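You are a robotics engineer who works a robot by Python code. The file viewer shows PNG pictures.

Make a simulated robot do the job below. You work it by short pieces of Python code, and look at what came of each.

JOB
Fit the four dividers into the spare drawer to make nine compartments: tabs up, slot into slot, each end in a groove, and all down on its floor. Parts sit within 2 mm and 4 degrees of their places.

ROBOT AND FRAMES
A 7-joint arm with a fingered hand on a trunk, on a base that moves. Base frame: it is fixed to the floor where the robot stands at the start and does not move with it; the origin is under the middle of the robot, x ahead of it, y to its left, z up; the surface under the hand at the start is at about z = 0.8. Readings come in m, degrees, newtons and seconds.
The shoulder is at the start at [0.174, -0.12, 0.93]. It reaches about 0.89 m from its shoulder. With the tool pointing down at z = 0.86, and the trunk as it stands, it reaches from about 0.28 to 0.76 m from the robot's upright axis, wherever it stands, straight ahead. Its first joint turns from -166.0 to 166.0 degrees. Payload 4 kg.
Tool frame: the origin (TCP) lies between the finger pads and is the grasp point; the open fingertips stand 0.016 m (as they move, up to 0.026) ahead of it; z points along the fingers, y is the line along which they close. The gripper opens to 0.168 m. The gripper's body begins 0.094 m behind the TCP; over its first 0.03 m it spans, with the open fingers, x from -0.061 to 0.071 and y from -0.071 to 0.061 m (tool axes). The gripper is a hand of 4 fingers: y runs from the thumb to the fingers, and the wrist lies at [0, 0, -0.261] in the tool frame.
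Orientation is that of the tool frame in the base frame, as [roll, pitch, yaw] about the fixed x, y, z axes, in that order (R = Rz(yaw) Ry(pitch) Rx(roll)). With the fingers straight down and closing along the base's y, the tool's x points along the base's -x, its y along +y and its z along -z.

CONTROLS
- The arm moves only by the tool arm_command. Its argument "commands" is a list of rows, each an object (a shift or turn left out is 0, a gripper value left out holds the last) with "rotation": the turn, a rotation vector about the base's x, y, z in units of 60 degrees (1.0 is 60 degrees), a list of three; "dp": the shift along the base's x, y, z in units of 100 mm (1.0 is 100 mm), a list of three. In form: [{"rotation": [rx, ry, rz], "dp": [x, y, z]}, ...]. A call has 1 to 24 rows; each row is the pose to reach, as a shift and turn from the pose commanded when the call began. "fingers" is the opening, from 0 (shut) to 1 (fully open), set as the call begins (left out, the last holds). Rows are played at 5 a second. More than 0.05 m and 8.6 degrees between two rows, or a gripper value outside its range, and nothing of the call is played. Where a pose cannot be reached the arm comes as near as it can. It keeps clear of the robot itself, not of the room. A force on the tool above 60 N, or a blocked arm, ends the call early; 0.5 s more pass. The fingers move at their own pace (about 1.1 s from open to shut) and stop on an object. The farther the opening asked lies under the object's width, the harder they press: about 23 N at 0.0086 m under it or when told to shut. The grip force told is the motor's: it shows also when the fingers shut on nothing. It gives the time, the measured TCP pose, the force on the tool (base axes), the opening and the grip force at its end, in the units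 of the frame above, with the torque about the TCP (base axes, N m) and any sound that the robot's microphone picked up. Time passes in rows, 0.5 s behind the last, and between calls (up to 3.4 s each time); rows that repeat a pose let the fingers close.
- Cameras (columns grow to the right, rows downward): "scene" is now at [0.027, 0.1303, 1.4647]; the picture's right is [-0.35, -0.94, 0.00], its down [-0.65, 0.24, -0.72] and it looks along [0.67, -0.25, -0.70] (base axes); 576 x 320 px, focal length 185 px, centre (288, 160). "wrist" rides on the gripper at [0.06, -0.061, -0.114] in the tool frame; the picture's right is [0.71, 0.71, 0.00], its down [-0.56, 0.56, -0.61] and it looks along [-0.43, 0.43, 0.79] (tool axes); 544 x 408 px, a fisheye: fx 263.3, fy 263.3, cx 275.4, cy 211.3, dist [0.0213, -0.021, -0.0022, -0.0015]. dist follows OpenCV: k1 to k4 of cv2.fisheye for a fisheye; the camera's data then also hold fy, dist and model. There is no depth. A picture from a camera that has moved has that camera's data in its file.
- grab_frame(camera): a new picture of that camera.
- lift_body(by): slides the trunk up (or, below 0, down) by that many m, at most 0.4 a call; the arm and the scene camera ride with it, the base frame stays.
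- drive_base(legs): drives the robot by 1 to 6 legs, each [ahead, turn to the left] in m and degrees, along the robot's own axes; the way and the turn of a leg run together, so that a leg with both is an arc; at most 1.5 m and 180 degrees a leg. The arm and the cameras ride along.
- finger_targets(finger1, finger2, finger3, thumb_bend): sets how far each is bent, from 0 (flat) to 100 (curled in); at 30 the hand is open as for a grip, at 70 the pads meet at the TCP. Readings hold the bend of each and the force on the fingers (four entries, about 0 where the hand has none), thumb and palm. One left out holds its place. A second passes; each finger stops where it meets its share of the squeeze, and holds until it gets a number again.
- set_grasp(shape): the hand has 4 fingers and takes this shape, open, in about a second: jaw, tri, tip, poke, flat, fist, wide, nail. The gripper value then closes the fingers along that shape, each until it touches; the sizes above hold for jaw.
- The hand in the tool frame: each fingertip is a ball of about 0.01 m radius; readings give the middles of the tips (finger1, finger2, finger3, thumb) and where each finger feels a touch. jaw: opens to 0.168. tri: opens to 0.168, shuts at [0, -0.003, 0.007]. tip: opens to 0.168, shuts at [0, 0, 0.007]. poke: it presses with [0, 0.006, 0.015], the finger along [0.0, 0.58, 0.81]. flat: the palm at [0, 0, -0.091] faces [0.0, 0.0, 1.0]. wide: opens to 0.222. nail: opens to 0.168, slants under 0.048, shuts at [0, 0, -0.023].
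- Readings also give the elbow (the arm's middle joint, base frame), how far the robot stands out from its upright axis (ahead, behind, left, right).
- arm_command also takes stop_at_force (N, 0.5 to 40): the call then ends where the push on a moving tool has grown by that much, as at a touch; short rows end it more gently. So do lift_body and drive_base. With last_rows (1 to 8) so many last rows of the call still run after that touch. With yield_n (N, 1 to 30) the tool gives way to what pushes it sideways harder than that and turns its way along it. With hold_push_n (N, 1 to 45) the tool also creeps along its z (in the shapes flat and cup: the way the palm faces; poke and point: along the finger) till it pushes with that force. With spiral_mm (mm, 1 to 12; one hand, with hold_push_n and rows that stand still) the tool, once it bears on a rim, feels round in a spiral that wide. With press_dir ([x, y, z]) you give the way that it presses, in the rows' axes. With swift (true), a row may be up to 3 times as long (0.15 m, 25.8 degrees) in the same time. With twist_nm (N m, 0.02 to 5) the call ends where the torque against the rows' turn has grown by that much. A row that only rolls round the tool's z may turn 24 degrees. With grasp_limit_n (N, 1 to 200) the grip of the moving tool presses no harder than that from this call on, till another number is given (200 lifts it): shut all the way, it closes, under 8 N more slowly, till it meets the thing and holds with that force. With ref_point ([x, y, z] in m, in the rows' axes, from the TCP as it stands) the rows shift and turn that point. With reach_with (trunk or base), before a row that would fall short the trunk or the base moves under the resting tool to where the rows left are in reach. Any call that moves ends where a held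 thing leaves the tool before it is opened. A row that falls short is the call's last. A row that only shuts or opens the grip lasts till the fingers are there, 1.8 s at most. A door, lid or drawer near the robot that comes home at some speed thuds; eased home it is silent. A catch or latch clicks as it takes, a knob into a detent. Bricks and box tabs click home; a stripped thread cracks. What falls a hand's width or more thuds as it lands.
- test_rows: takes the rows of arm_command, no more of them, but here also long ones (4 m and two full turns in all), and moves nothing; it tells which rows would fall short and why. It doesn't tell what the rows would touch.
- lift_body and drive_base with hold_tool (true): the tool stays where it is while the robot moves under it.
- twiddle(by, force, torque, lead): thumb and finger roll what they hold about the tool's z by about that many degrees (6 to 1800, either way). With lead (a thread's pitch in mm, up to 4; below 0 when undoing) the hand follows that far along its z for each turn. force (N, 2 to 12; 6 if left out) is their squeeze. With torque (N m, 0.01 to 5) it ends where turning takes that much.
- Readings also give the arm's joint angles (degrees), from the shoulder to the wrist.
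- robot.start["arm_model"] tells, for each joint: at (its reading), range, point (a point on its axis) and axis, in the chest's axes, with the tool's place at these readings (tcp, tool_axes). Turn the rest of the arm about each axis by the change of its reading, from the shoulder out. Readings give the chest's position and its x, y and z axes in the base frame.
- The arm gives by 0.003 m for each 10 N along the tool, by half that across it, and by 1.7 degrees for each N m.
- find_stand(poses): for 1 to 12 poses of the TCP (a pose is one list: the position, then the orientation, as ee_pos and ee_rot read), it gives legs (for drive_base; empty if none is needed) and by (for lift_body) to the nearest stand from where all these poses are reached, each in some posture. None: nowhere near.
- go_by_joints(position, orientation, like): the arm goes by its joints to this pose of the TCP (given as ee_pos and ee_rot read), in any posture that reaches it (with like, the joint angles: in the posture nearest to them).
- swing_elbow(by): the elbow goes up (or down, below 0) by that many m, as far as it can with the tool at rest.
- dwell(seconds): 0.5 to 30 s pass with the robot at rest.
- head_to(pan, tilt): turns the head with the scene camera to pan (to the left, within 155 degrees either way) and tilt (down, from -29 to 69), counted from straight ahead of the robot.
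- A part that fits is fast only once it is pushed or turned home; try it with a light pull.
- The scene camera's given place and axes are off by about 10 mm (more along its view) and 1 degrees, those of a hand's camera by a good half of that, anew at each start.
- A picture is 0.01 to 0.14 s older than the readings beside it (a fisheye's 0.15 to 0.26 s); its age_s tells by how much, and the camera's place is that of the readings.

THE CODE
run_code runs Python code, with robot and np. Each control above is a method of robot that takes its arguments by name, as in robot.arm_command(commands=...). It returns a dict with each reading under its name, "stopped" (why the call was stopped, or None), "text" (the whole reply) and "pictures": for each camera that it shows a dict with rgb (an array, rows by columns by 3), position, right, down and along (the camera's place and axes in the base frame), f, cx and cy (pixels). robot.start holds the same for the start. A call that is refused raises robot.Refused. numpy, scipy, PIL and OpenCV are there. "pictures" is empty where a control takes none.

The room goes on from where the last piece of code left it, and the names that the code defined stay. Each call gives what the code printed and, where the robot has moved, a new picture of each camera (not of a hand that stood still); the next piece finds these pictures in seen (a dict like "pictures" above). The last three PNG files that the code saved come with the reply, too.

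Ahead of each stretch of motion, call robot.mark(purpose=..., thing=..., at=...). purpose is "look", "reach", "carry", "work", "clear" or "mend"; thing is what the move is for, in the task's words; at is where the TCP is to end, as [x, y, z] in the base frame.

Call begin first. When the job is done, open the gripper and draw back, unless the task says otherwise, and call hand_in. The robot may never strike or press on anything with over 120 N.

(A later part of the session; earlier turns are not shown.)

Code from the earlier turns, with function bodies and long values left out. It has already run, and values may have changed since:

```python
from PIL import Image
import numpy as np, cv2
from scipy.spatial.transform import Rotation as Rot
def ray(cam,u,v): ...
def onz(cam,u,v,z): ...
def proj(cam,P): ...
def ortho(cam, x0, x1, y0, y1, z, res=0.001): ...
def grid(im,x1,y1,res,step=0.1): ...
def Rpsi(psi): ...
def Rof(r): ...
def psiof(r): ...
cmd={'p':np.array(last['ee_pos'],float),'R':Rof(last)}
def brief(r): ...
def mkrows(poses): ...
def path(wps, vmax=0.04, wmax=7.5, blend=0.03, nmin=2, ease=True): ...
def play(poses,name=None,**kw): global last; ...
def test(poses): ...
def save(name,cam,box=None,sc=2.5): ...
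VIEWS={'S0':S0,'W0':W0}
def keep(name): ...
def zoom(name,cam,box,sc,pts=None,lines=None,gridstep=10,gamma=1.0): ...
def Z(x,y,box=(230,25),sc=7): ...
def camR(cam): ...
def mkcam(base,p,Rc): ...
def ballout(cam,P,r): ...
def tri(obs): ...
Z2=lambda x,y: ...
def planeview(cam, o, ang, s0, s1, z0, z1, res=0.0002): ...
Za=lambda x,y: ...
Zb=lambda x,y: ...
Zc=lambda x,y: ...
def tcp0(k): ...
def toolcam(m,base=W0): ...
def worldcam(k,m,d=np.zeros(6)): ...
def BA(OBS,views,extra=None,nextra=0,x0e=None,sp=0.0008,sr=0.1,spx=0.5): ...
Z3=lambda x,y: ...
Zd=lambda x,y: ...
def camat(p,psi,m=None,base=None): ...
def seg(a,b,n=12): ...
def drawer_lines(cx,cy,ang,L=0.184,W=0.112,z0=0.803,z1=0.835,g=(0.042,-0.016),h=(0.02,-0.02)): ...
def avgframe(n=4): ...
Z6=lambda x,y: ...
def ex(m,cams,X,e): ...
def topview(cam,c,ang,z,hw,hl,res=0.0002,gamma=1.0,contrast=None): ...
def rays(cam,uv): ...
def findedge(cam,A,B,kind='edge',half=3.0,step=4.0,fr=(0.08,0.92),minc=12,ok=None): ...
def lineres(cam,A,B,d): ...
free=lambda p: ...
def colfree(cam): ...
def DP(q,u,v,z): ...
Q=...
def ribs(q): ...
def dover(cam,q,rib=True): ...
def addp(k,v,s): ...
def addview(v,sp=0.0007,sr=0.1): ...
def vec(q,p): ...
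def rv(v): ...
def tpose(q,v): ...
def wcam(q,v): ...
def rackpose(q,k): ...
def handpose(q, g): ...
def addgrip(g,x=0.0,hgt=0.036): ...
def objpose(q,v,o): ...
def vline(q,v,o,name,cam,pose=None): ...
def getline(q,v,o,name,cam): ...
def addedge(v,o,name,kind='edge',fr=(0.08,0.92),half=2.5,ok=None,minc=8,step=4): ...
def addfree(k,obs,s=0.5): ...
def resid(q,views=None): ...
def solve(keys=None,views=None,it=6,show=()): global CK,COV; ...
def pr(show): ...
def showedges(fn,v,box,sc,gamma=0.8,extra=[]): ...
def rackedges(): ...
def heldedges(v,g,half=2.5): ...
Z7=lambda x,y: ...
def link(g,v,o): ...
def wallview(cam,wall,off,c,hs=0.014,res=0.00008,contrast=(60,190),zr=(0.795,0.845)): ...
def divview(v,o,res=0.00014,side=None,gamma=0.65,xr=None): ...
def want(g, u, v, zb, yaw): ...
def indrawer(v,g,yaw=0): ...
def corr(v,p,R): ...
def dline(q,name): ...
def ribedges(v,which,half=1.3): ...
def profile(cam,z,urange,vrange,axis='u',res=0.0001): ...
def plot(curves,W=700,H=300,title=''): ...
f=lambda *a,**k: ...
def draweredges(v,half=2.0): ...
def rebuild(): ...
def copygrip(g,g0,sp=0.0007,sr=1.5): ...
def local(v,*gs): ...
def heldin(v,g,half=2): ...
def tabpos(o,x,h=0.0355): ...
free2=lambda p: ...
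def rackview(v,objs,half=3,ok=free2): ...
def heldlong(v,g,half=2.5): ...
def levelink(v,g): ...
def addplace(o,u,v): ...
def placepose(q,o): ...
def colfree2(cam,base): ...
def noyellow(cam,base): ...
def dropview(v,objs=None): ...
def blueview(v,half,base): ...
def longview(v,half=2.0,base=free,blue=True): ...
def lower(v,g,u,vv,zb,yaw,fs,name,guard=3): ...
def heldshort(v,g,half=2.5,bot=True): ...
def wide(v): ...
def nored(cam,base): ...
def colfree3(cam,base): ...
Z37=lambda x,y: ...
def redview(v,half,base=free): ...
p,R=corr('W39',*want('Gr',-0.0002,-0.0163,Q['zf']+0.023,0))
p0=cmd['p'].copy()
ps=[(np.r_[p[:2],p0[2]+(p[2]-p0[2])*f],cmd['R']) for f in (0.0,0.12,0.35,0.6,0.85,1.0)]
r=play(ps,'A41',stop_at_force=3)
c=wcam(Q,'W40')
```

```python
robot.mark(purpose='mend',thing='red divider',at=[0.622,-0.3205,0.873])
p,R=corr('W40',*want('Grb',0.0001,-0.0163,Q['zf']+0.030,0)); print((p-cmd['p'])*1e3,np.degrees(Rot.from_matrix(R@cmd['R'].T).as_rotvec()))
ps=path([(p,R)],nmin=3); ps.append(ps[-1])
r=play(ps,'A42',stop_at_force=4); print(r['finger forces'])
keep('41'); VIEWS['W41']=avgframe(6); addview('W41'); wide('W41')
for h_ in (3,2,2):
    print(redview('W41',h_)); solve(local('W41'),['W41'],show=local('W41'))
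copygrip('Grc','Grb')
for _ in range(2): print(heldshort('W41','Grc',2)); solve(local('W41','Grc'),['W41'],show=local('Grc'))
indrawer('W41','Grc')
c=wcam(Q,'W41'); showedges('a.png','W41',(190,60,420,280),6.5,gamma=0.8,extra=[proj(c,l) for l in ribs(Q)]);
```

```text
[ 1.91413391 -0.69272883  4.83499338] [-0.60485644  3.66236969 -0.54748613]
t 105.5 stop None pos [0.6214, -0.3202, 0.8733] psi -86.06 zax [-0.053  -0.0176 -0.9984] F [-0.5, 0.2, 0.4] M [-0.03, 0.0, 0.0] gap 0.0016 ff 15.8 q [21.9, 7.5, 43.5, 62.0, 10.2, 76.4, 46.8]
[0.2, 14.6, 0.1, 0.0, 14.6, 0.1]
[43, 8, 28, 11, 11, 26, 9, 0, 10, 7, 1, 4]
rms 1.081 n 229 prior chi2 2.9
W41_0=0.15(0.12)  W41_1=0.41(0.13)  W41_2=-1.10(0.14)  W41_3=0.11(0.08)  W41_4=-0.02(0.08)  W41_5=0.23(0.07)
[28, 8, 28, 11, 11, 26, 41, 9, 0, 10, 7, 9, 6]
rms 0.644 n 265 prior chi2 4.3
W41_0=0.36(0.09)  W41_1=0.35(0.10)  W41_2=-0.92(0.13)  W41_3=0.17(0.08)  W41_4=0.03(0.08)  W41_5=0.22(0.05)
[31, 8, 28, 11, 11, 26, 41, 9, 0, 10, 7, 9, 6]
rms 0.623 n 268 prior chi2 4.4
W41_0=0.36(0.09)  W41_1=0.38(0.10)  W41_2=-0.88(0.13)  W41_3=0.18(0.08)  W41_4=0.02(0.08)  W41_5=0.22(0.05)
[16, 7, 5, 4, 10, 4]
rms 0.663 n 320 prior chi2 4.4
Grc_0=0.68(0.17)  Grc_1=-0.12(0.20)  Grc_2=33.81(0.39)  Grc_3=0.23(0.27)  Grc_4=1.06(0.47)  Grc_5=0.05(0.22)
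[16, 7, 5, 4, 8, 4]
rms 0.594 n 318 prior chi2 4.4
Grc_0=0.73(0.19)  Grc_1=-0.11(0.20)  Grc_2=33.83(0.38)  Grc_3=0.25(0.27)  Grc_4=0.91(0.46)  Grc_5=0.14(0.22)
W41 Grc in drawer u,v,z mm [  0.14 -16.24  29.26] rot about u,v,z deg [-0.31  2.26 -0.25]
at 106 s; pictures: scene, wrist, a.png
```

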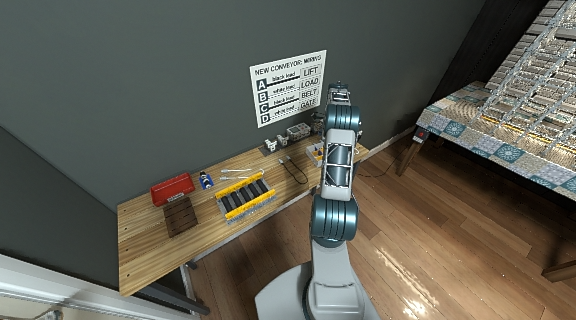

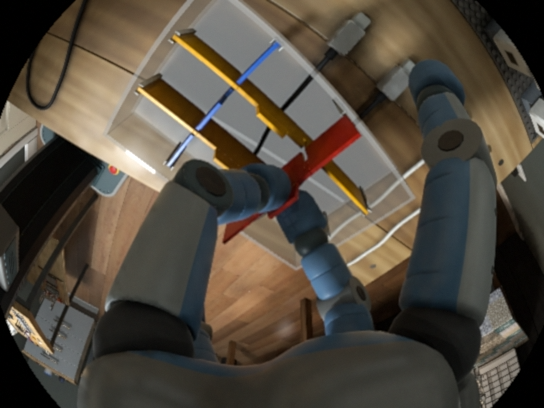

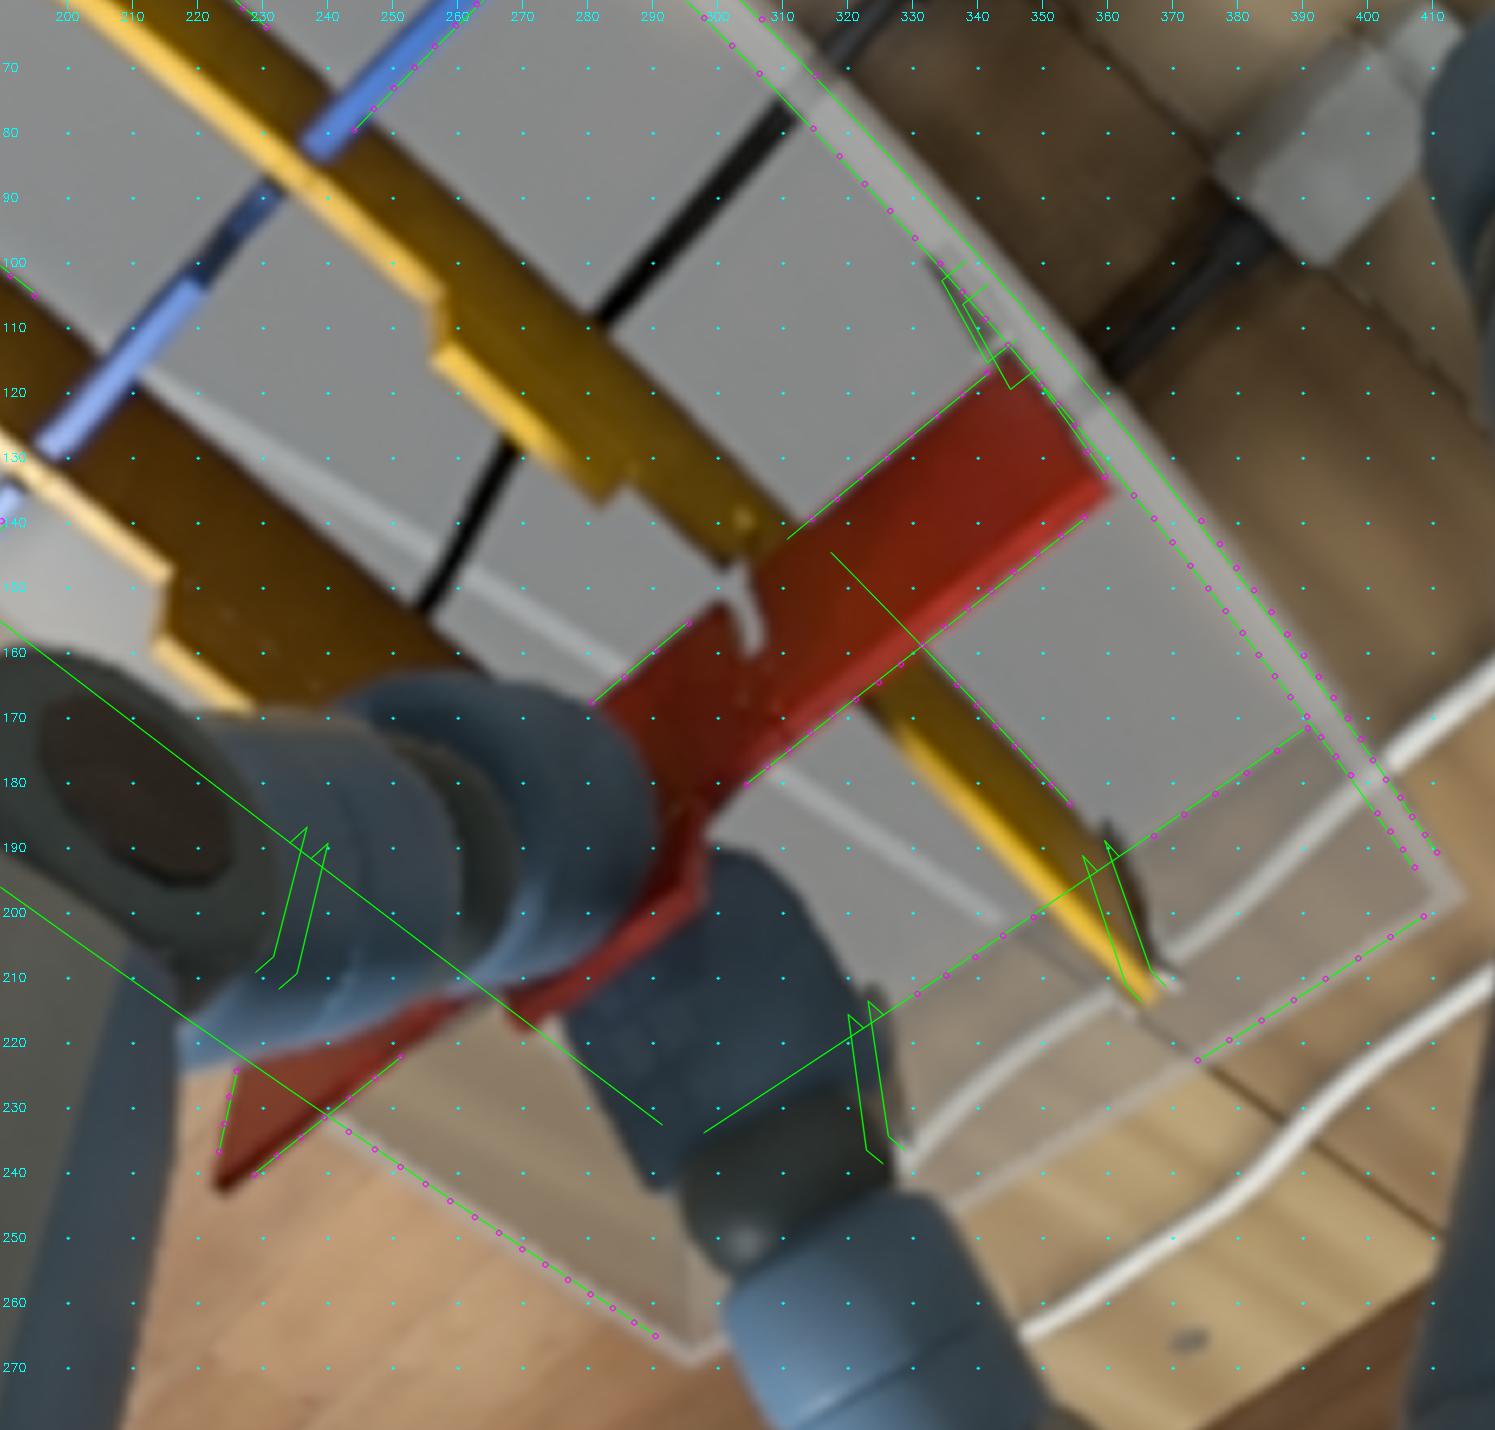

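```python
robot.mark(purpose='carry',thing='red divider',at=[0.620,-0.3205,0.842])
p,R=corr('W41',*want('Grc',0.0,-0.0164,Q['zf']+0.0225,0)); print((p-cmd['p'])*1e3,np.degrees(Rot.from_matrix(R@cmd['R'].T).as_rotvec()))
ps=path([(p,R)],nmin=4); ps.append(ps[-1])
r=play(ps,'A43',stop_at_force=2.5); print(r['finger forces'])
keep('42'); VIEWS['W42']=avgframe(6); addview('W42'); wide('W42')
for h_ in (3,2,2):
    print(redview('W42',h_)); solve(local('W42'),['W42'],show=local('W42'))
copygrip('Grd','Grc')
for _ in range(2): print(heldshort('W42','Grd',2)); solve(local('W42','Grd'),['W42'],show=local('Grd'))
indrawer('W42','Grd')
c=wcam(Q,'W42'); zoom('a.png',c,(190,60,420,280),6.5,gamma=0.8);
```

```text
[-1.68064426 -0.49441835 -6.75124988] [ 0.47451608 -2.23212976  0.24993685]
t 107.0 stop None pos [0.6193, -0.3195, 0.8653] psi -85.89 zax [-0.0169 -0.0082 -0.9998] F [1.0, -0.5, -0.5] M [0.01, -0.03, 0.01] gap 0.0016 ff 15.5 q [21.3, 10.3, 41.3, 67.2, 3.2, 72.0, 51.2]
[0.0, 14.6, 0.1, 0.1, 14.6, 0.0]
[32, 7, 30, 11, 13, 29, 9, 0, 10, 8, 1, 3]
rms 0.87 n 230 prior chi2 3.6
W42_0=0.99(0.11)  W42_1=0.35(0.12)  W42_2=-1.01(0.13)  W42_3=0.14(0.08)  W42_4=0.05(0.08)  W42_5=0.25(0.06)
[34, 7, 30, 11, 14, 29, 43, 9, 0, 10, 8, 9, 6]
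rms 0.641 n 287 prior chi2 5.6
W42_0=1.06(0.09)  W42_1=0.32(0.10)  W42_2=-0.85(0.13)  W42_3=0.21(0.08)  W42_4=0.02(0.08)  W42_5=0.25(0.05)
[34, 7, 30, 11, 15, 30, 43, 9, 0, 10, 8, 9, 6]
rms 0.647 n 289 prior chi2 5.7
W42_0=1.06(0.09)  W42_1=0.32(0.10)  W42_2=-0.85(0.13)  W42_3=0.21(0.08)  W42_4=0.02(0.08)  W42_5=0.25(0.05)
[15, 7, 5, 4, 9, 4]
rms 0.635 n 339 prior chi2 5.7
Grd_0=1.07(0.22)  Grd_1=-0.18(0.18)  Grd_2=33.52(0.37)  Grd_3=-0.10(0.26)  Grd_4=0.32(0.48)  Grd_5=0.43(0.22)
[14, 7, 5, 4, 9, 4]
rms 0.633 n 338 prior chi2 5.7
Grd_0=1.09(0.22)  Grd_1=-0.19(0.18)  Grd_2=33.54(0.37)  Grd_3=-0.12(0.26)  Grd_4=0.28(0.48)  Grd_5=0.44(0.22)
W42 Grd in drawer u,v,z mm [  0.34 -15.77  22.22] rot about u,v,z deg [-0.37  0.76 -0.35]
at 107 s; pictures: scene, wrist, a.png
```

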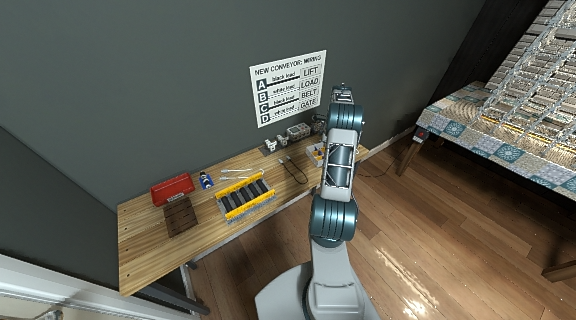

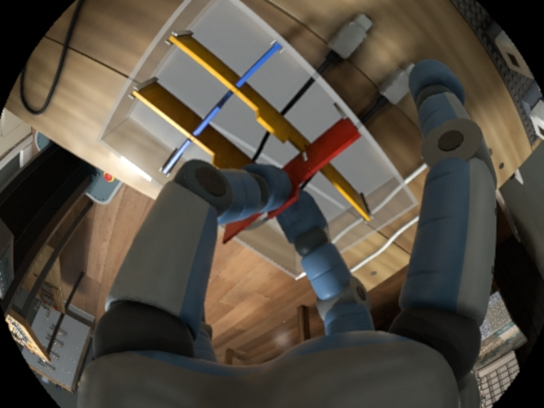

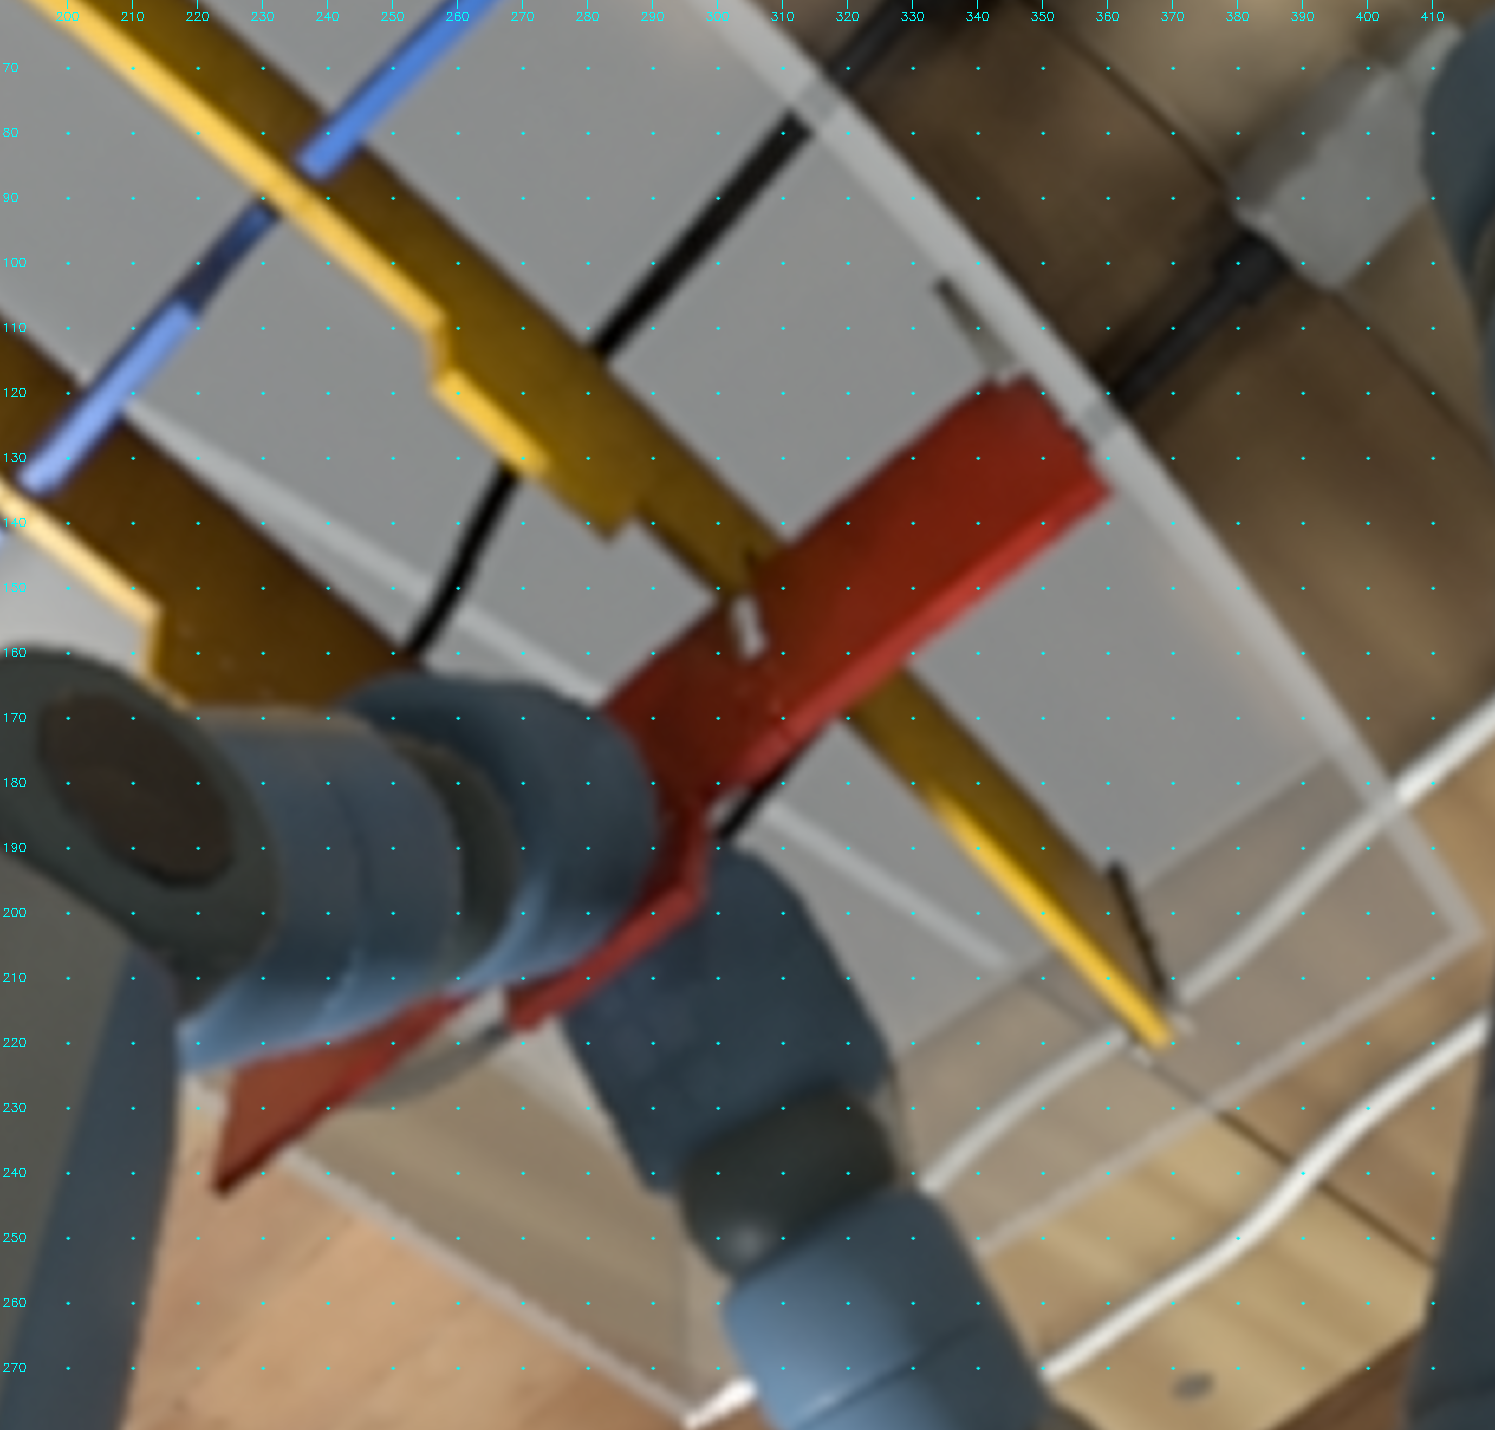

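```python
r=lower('W42','Grd',0.0,-0.0162,-0.006,0,(0.12,0.26,0.42,0.56,0.68,0.77,0.84,0.9,0.95,1.0),'A44',guard=3.5)
keep('43'); VIEWS['W43']=avgframe(6); addview('W43'); wide('W43')
for h_ in (3,2,2):
    print(redview('W43',h_)); solve(local('W43'),['W43'],show=local('W43'))
indrawer('W43','Grd')
c=wcam(Q,'W43'); zoom('a.png',c,(190,60,450,310),5.8,gamma=0.8);
```

```text
shift mm [ -0.81  -0.76 -28.23]
t 109.6 stop stopped in row 10: the force on the tool changed by as much as was asked; the commanded pose now lies on the row's line, as far along as the tool got pos [0.6176, -0.3226, 0.8413] psi -85.40 zax [-0.0031 -0.0055 -1.    ] F [-0.6, -0.7, 1.2] M [0.01, 0.02, -0.02] gap 0.0017 ff 15.8 q [21.2, 11.4, 42.3, 70.3, 1.1, 67.5, 51.9]
[0.0, 15.2, 0.0, 0.0, 15.3, 0.0] [None, [0.0006, 0.0019, 0.0054], None, [-0.0002, -0.001, 0.005]]
[0, 0, 19, 0, 19, 0, 0, 0, 0, 0, 11, 3]
rms 2.451 n 135 prior chi2 4.1
W43_0=0.18(0.61)  W43_1=1.39(0.27)  W43_2=-1.83(0.72)  W43_3=0.00(0.10)  W43_4=0.02(0.10)  W43_5=0.28(0.16)
[0, 4, 20, 12, 9, 19, 0, 0, 0, 0, 0, 11, 4]
rms 0.787 n 162 prior chi2 9.9
W43_0=0.64(0.24)  W43_1=1.93(0.07)  W43_2=-2.47(0.14)  W43_3=-0.13(0.07)  W43_4=0.01(0.10)  W43_5=0.50(0.09)
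[0, 4, 19, 12, 15, 35, 0, 9, 0, 0, 9, 11, 6]
rms 0.769 n 203 prior chi2 8.6
W43_0=1.89(0.14)  W43_1=2.01(0.07)  W43_2=-2.25(0.12)  W43_3=-0.10(0.07)  W43_4=0.03(0.09)  W43_5=0.51(0.07)
W43 Grd in drawer u,v,z mm [  0.34 -16.97  -3.16] rot about u,v,z deg [-0.46  0.09  0.4 ]
at 110 s; pictures: scene, wrist, a.png
```

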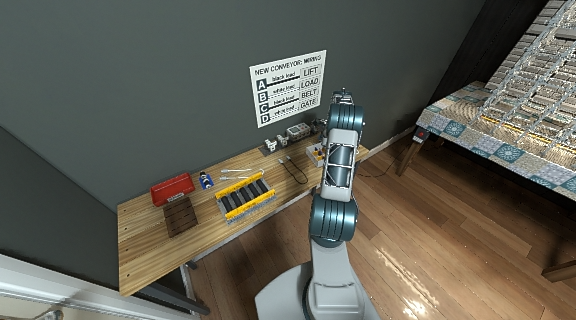

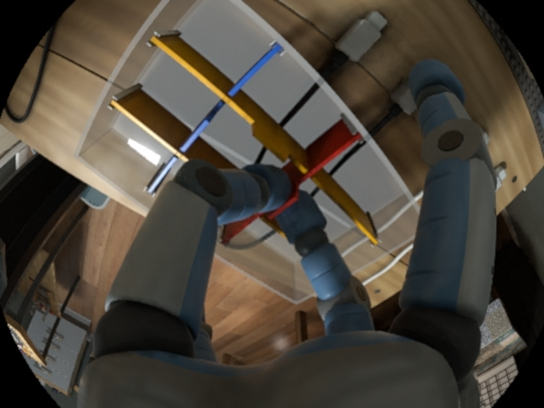

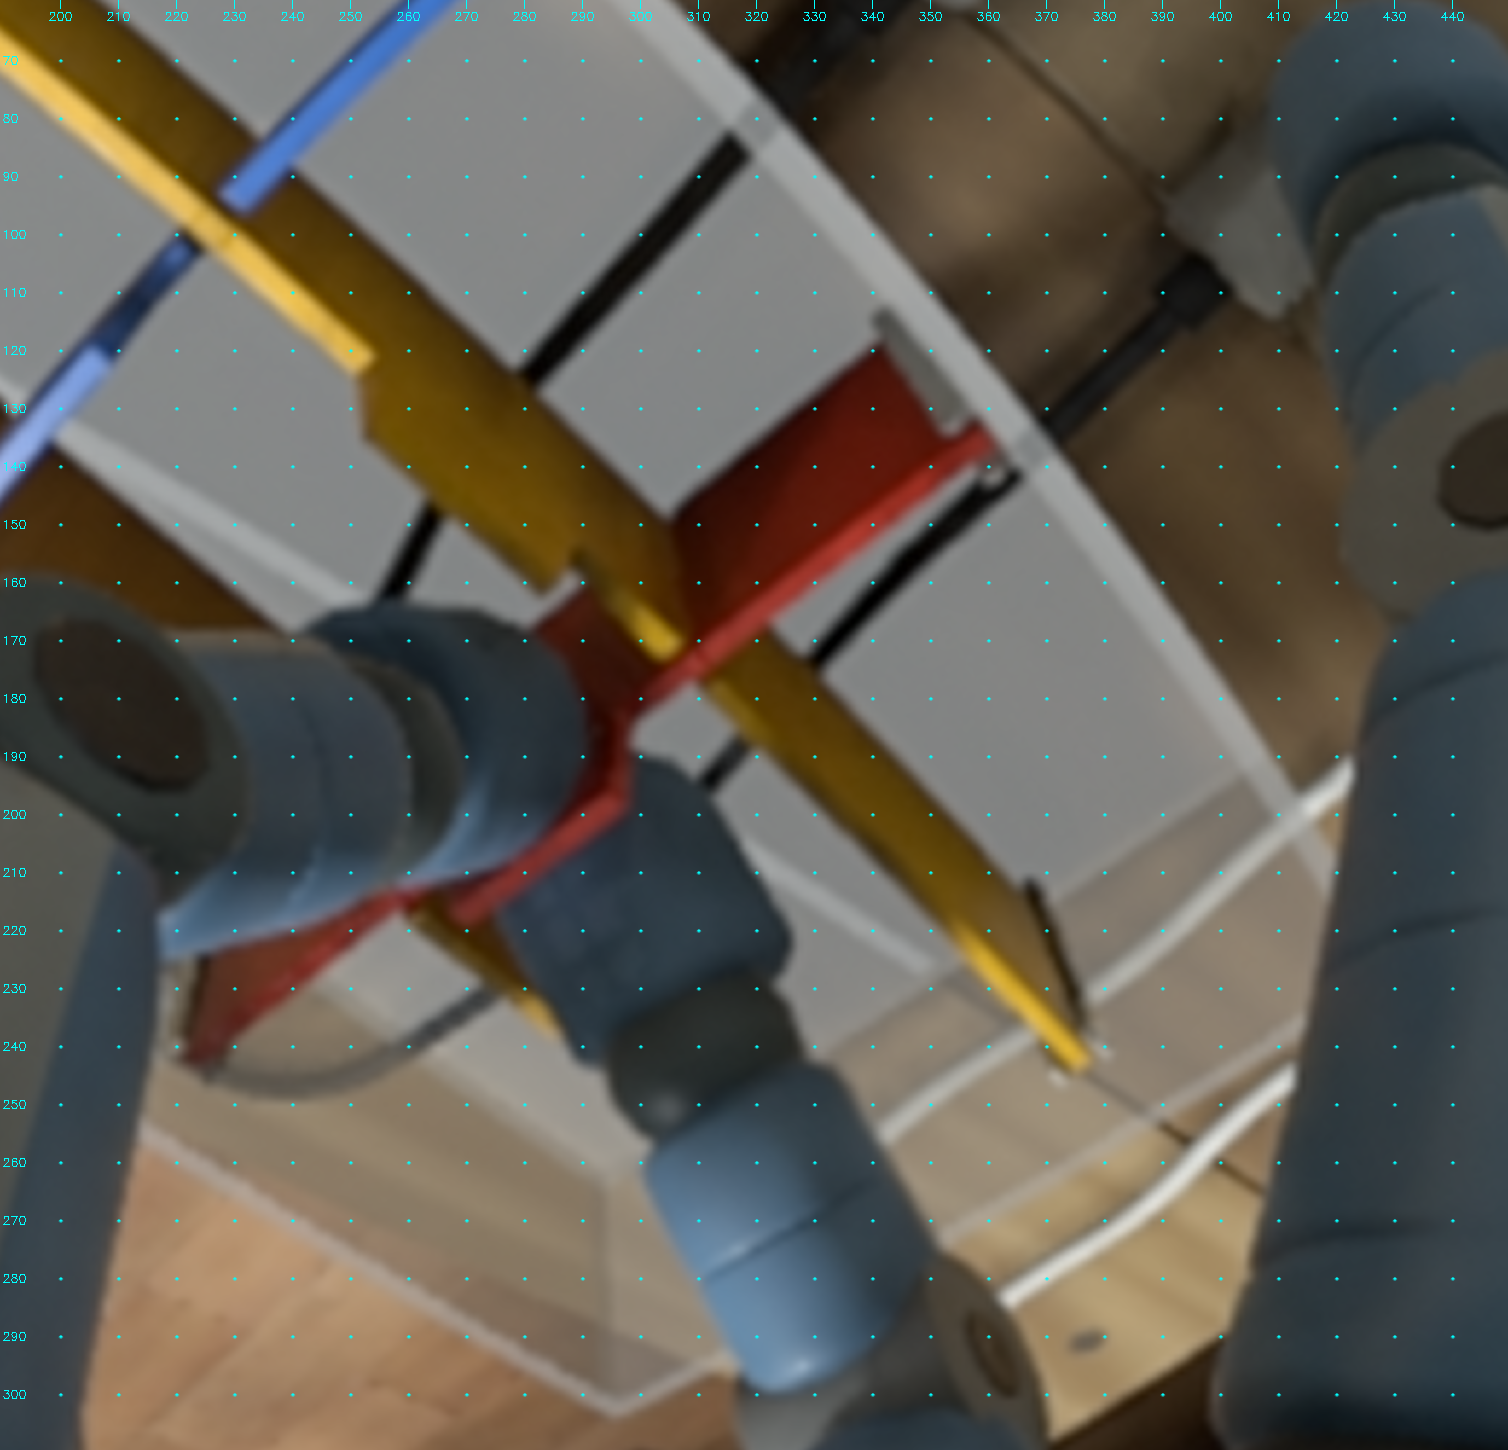

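```python
robot.mark(purpose='clear',thing='red divider',at=[0.60,-0.335,0.975])
p0=cmd['p'].copy(); R0=cmd['R'].copy()
ps=[(p0,R0)]*3+[(p0+[0,0,z],R0) for z in (0.004,0.014,0.03,0.045)]
r=play(ps,'A45',fingers=0.075); print(r['fingertips'],r['finger forces'])
if not r['stopped']:
    ps=path([((0.605,-0.335,0.975),-85.5)],vmax=0.025)
    r=play(ps,'A46',fingers=1.0,grasp_limit_n=200); print(r['fingertips'])
keep('44'); VIEWS['W44']=avgframe(8); addview('W44'); wide('W44')
c=wcam(Q,'W44'); zoom('a.png',c,(150,0,390,220),6.3,gamma=0.85);
```

```text
t 112.2 stop None pos [0.6205, -0.3215, 0.8863] psi -85.40 zax [-0.0031 -0.0055 -1.    ] F [-0.1, -0.4, 0.7] M [0.01, 0.02, 0.01] gap 0.0136 ff 0.1 q [21.7, 10.6, 39.9, 65.4, 1.5, 74.8, 51.7]
[[0.1238, 0.0, -0.0116], [-0.0005, 0.015, 0.0079], [-0.1233, -0.0001, -0.0123], [0.0007, -0.0164, 0.006]] [0.0, 0.0, 0.1, 0.0, 0.1, 0.0]
t 113.8 stop None pos [0.608, -0.3333, 0.9753] psi -85.40 zax [-0.002   0.0033 -1.    ] F [-1.1, 0.2, -0.2] M [0.02, 0.0, 0.0] gap 0.1671 ff 0.0 q [22.2, 12.1, 39.3, 48.7, 1.2, 92.2, 49.8]
[[0.1238, 0.0, -0.0116], [-0.0003, 0.0931, 0.0068], [-0.1233, -0.0001, -0.0123], [0.0007, -0.0941, 0.0056]]
at 114 s; pictures: scene, wrist, a.png
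```

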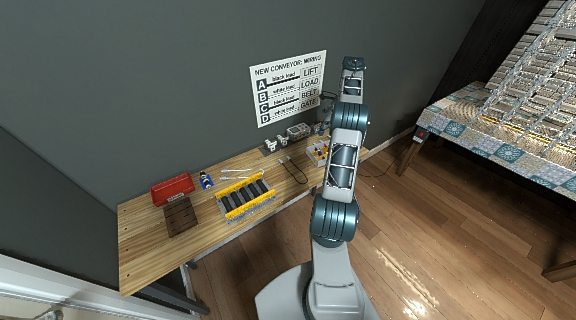

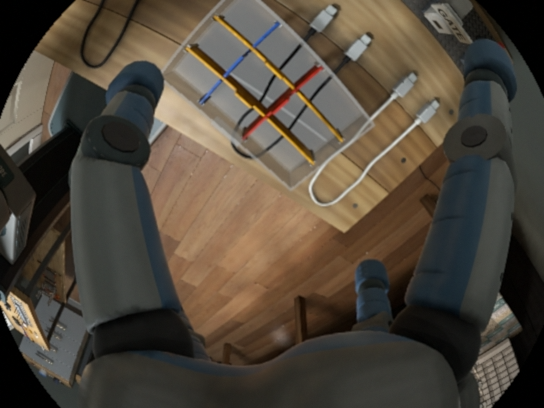

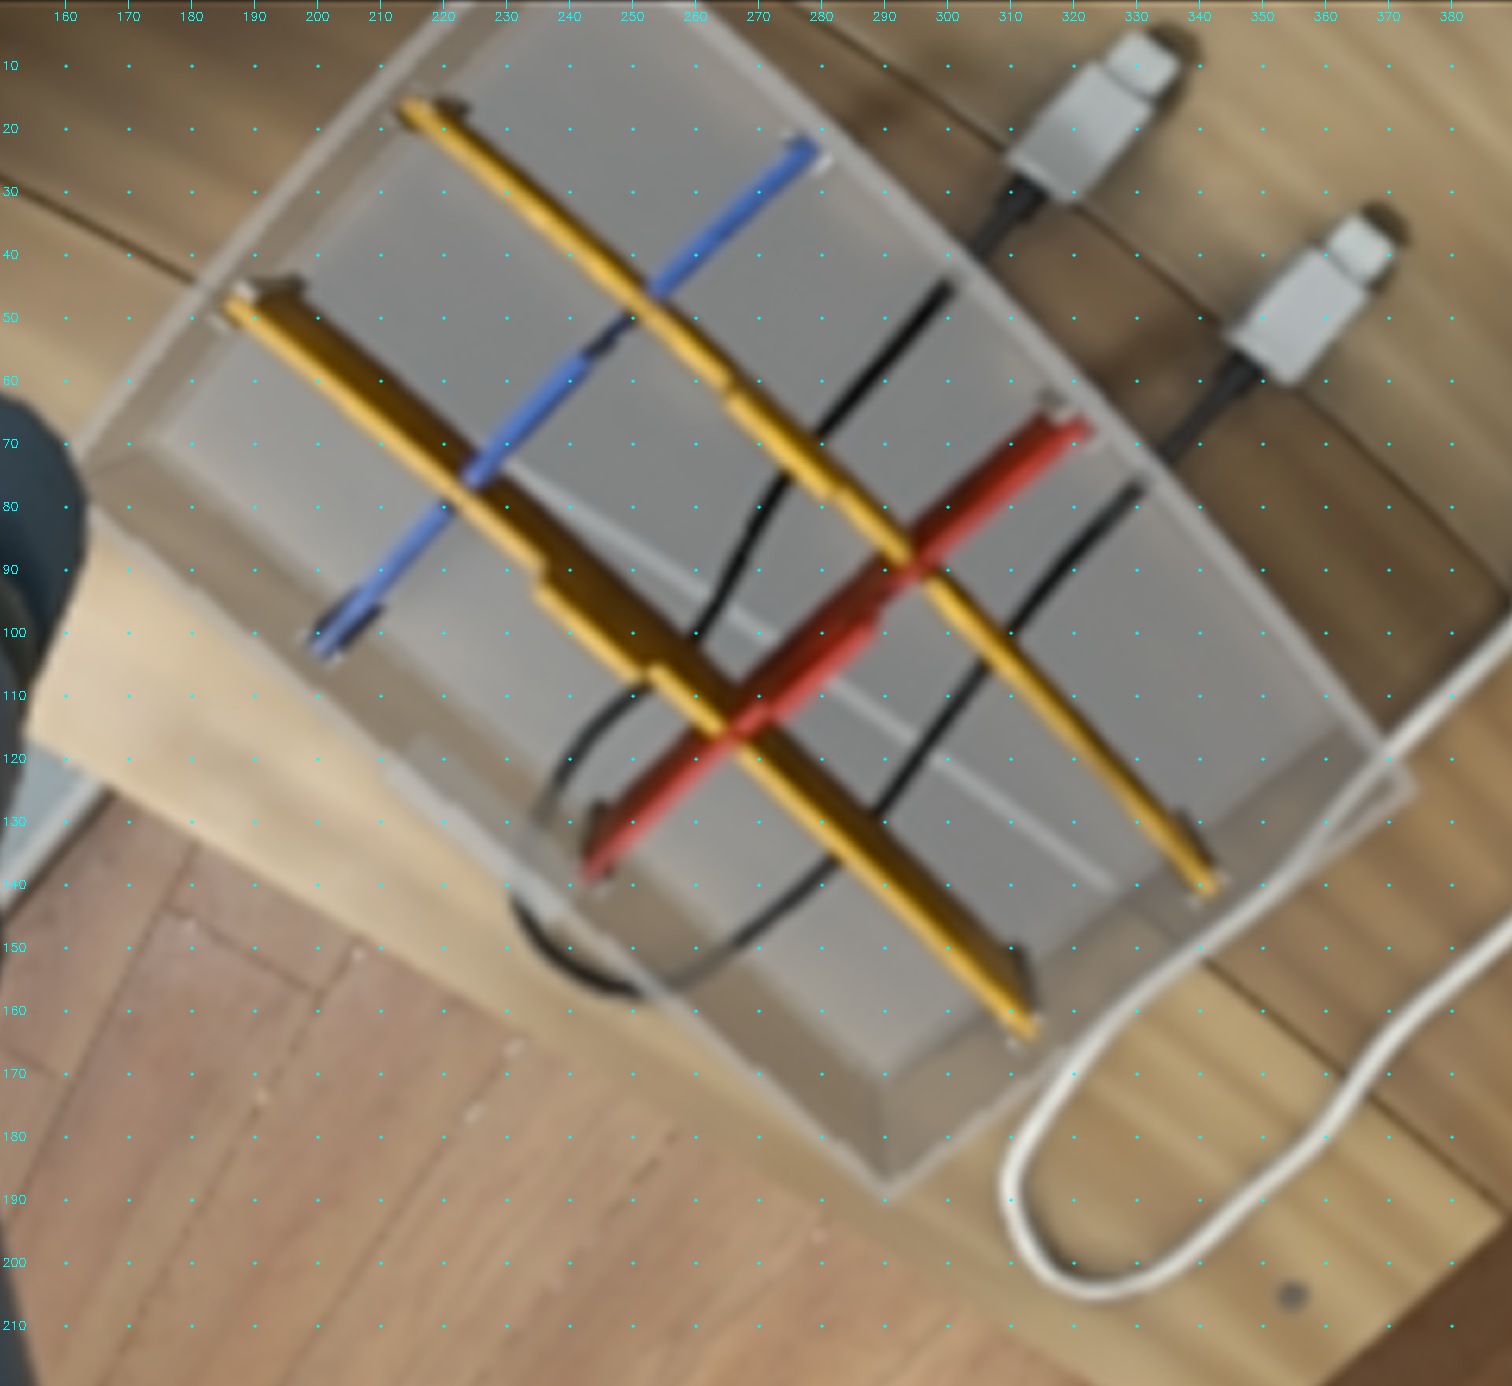

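```python
anyok=lambda p: 8<p[1]<400 and not(p[0]<168 and p[1]>55)
for h_ in (3,3,2,2):
    dropview('W44'); ok=colfree3(VIEWS['W44'],anyok)
    n=[addedge('W44','D',nm,k,fr=fr,half=h_,ok=ok,minc=5,step=5) for nm,k,fr in (('farout','edge',(0.03,0.97)),('right','ridge',(0.7,0.97)),('left','ridge',(0.03,0.97)),('rightfl','edge',(0.03,0.97)),('nearfl','edge',(0.03,0.97)),('near','ridge',(0.03,0.97)))]
    solve(local('W44'),['W44'],show=local('W44'))
c=wcam(Q,'W44'); zt=Q['zf']-0.0025+Q['H']
im=topview(c,(Q['dx'],Q['dy']),np.degrees(Q['dang']),zt,(-0.068,0.068),(-0.105,0.105),0.00014,contrast=(20,200))
Image.fromarray(im).save('a.png')
for nm,ur in (('blue/red near',(-0.048,-0.03)),('blue/red far',(0.03,0.048))):
    x,y=profile(c,zt,ur,(0.036,0.049),axis='v'); wb=np.clip(y[:,2]-y[:,0]-0.6*(y[:,2]-y[:,0]).max(),0,None)
    x2,y2=profile(c,zt,ur,(-0.023,-0.010),axis='v'); s=y2[:,0]-0.5*y2[:,2]; wr=np.clip(s-(0.75*s.max()+0.25*s.min()),0,None)
    print(nm,'blue v %.1f (42.2)'%((x*wb).sum()/wb.sum()*1e3),'red v %.1f (-16.3)'%((x2*wr).sum()/wr.sum()*1e3))
for nm,vr in (('yellows left',(0.055,0.08)),('yellows right',(-0.08,-0.055))):
    o=[]
    for ur in ((0.014,0.027),(-0.027,-0.014)):
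        x,y=profile(c,zt,ur,vr); s=y[:,0]-0.3*y[:,2]; w_=np.clip(s-(0.7*s.max()+0.3*s.min()),0,None); o.append(round(float((x*w_).sum()/w_.sum()*1e3),1))
    print(nm,o,'(20.2,-20.2)')
```

```text
rms 0.738 n 193 prior chi2 2.8
W44_0=1.08(0.29)  W44_1=-0.24(0.32)  W44_2=-0.83(0.32)  W44_3=0.05(0.10)  W44_4=0.00(0.10)  W44_5=0.53(0.13)
rms 0.745 n 195 prior chi2 3.4
W44_0=1.12(0.29)  W44_1=-0.22(0.32)  W44_2=-0.89(0.32)  W44_3=0.05(0.10)  W44_4=-0.00(0.10)  W44_5=0.59(0.13)
rms 0.726 n 196 prior chi2 3.1
W44_0=1.09(0.29)  W44_1=-0.25(0.32)  W44_2=-0.85(0.32)  W44_3=0.06(0.10)  W44_4=-0.01(0.10)  W44_5=0.56(0.13)
rms 0.726 n 196 prior chi2 3.1
W44_0=1.10(0.29)  W44_1=-0.26(0.32)  W44_2=-0.84(0.32)  W44_3=0.06(0.10)  W44_4=-0.01(0.10)  W44_5=0.56(0.13)
blue/red near blue v 42.5 (42.2) red v -16.0 (-16.3)
blue/red far blue v 42.8 (42.2) red v -15.5 (-16.3)
yellows left [19.5, -20.9] (20.2,-20.2)
yellows right [20.1, -20.3] (20.2,-20.2)
at 114 s; pictures: a.png
```

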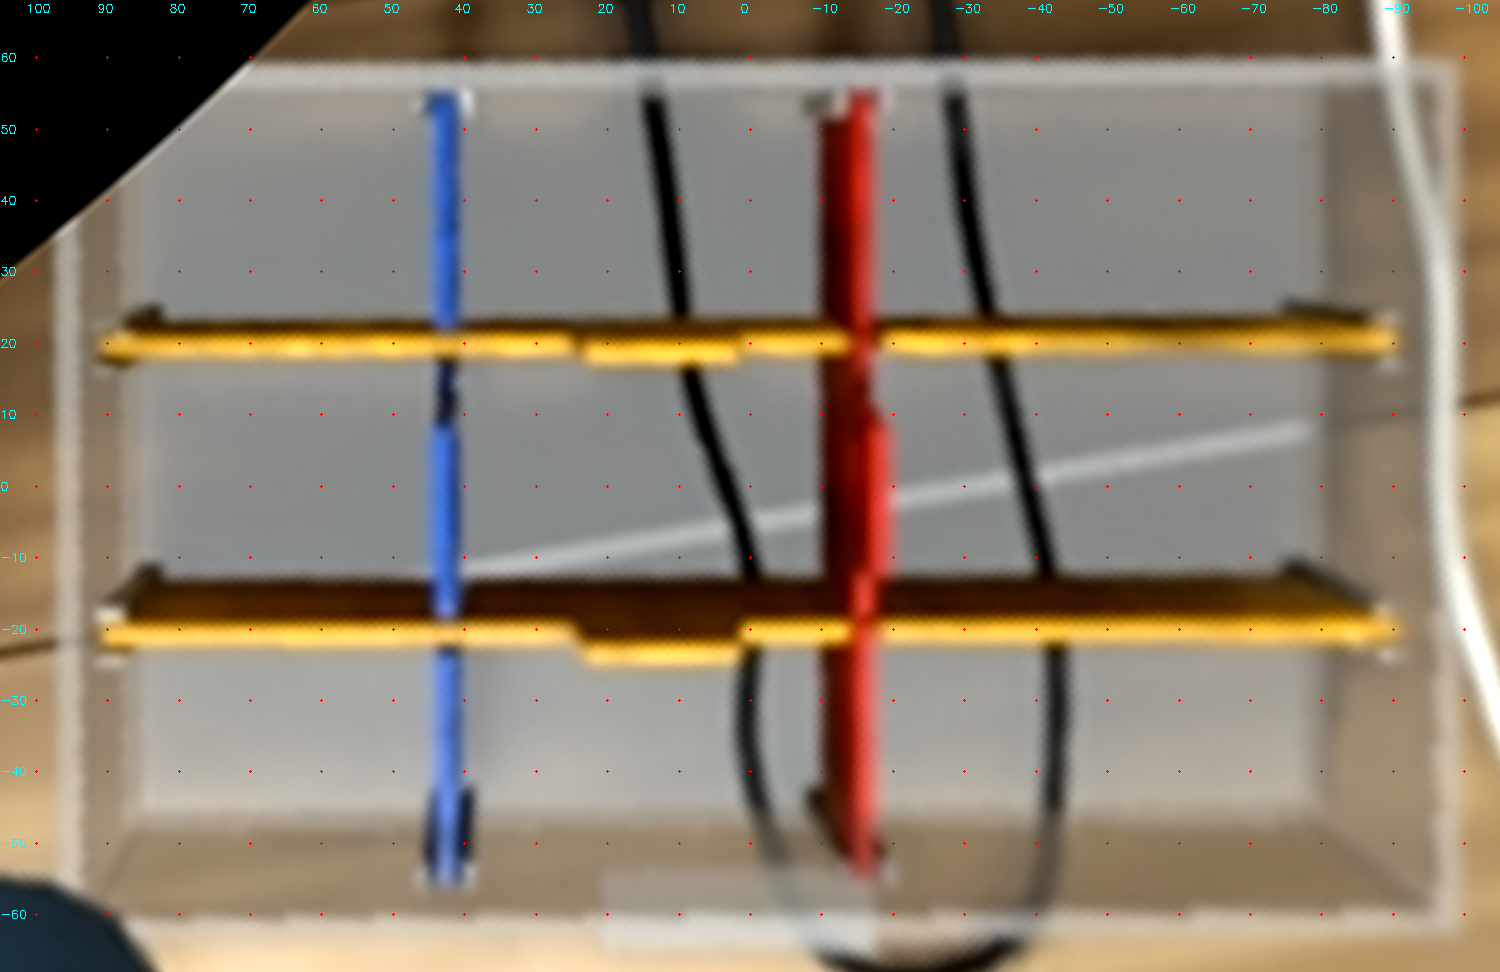

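Request:
hand_in()

```text
Handed in.
```

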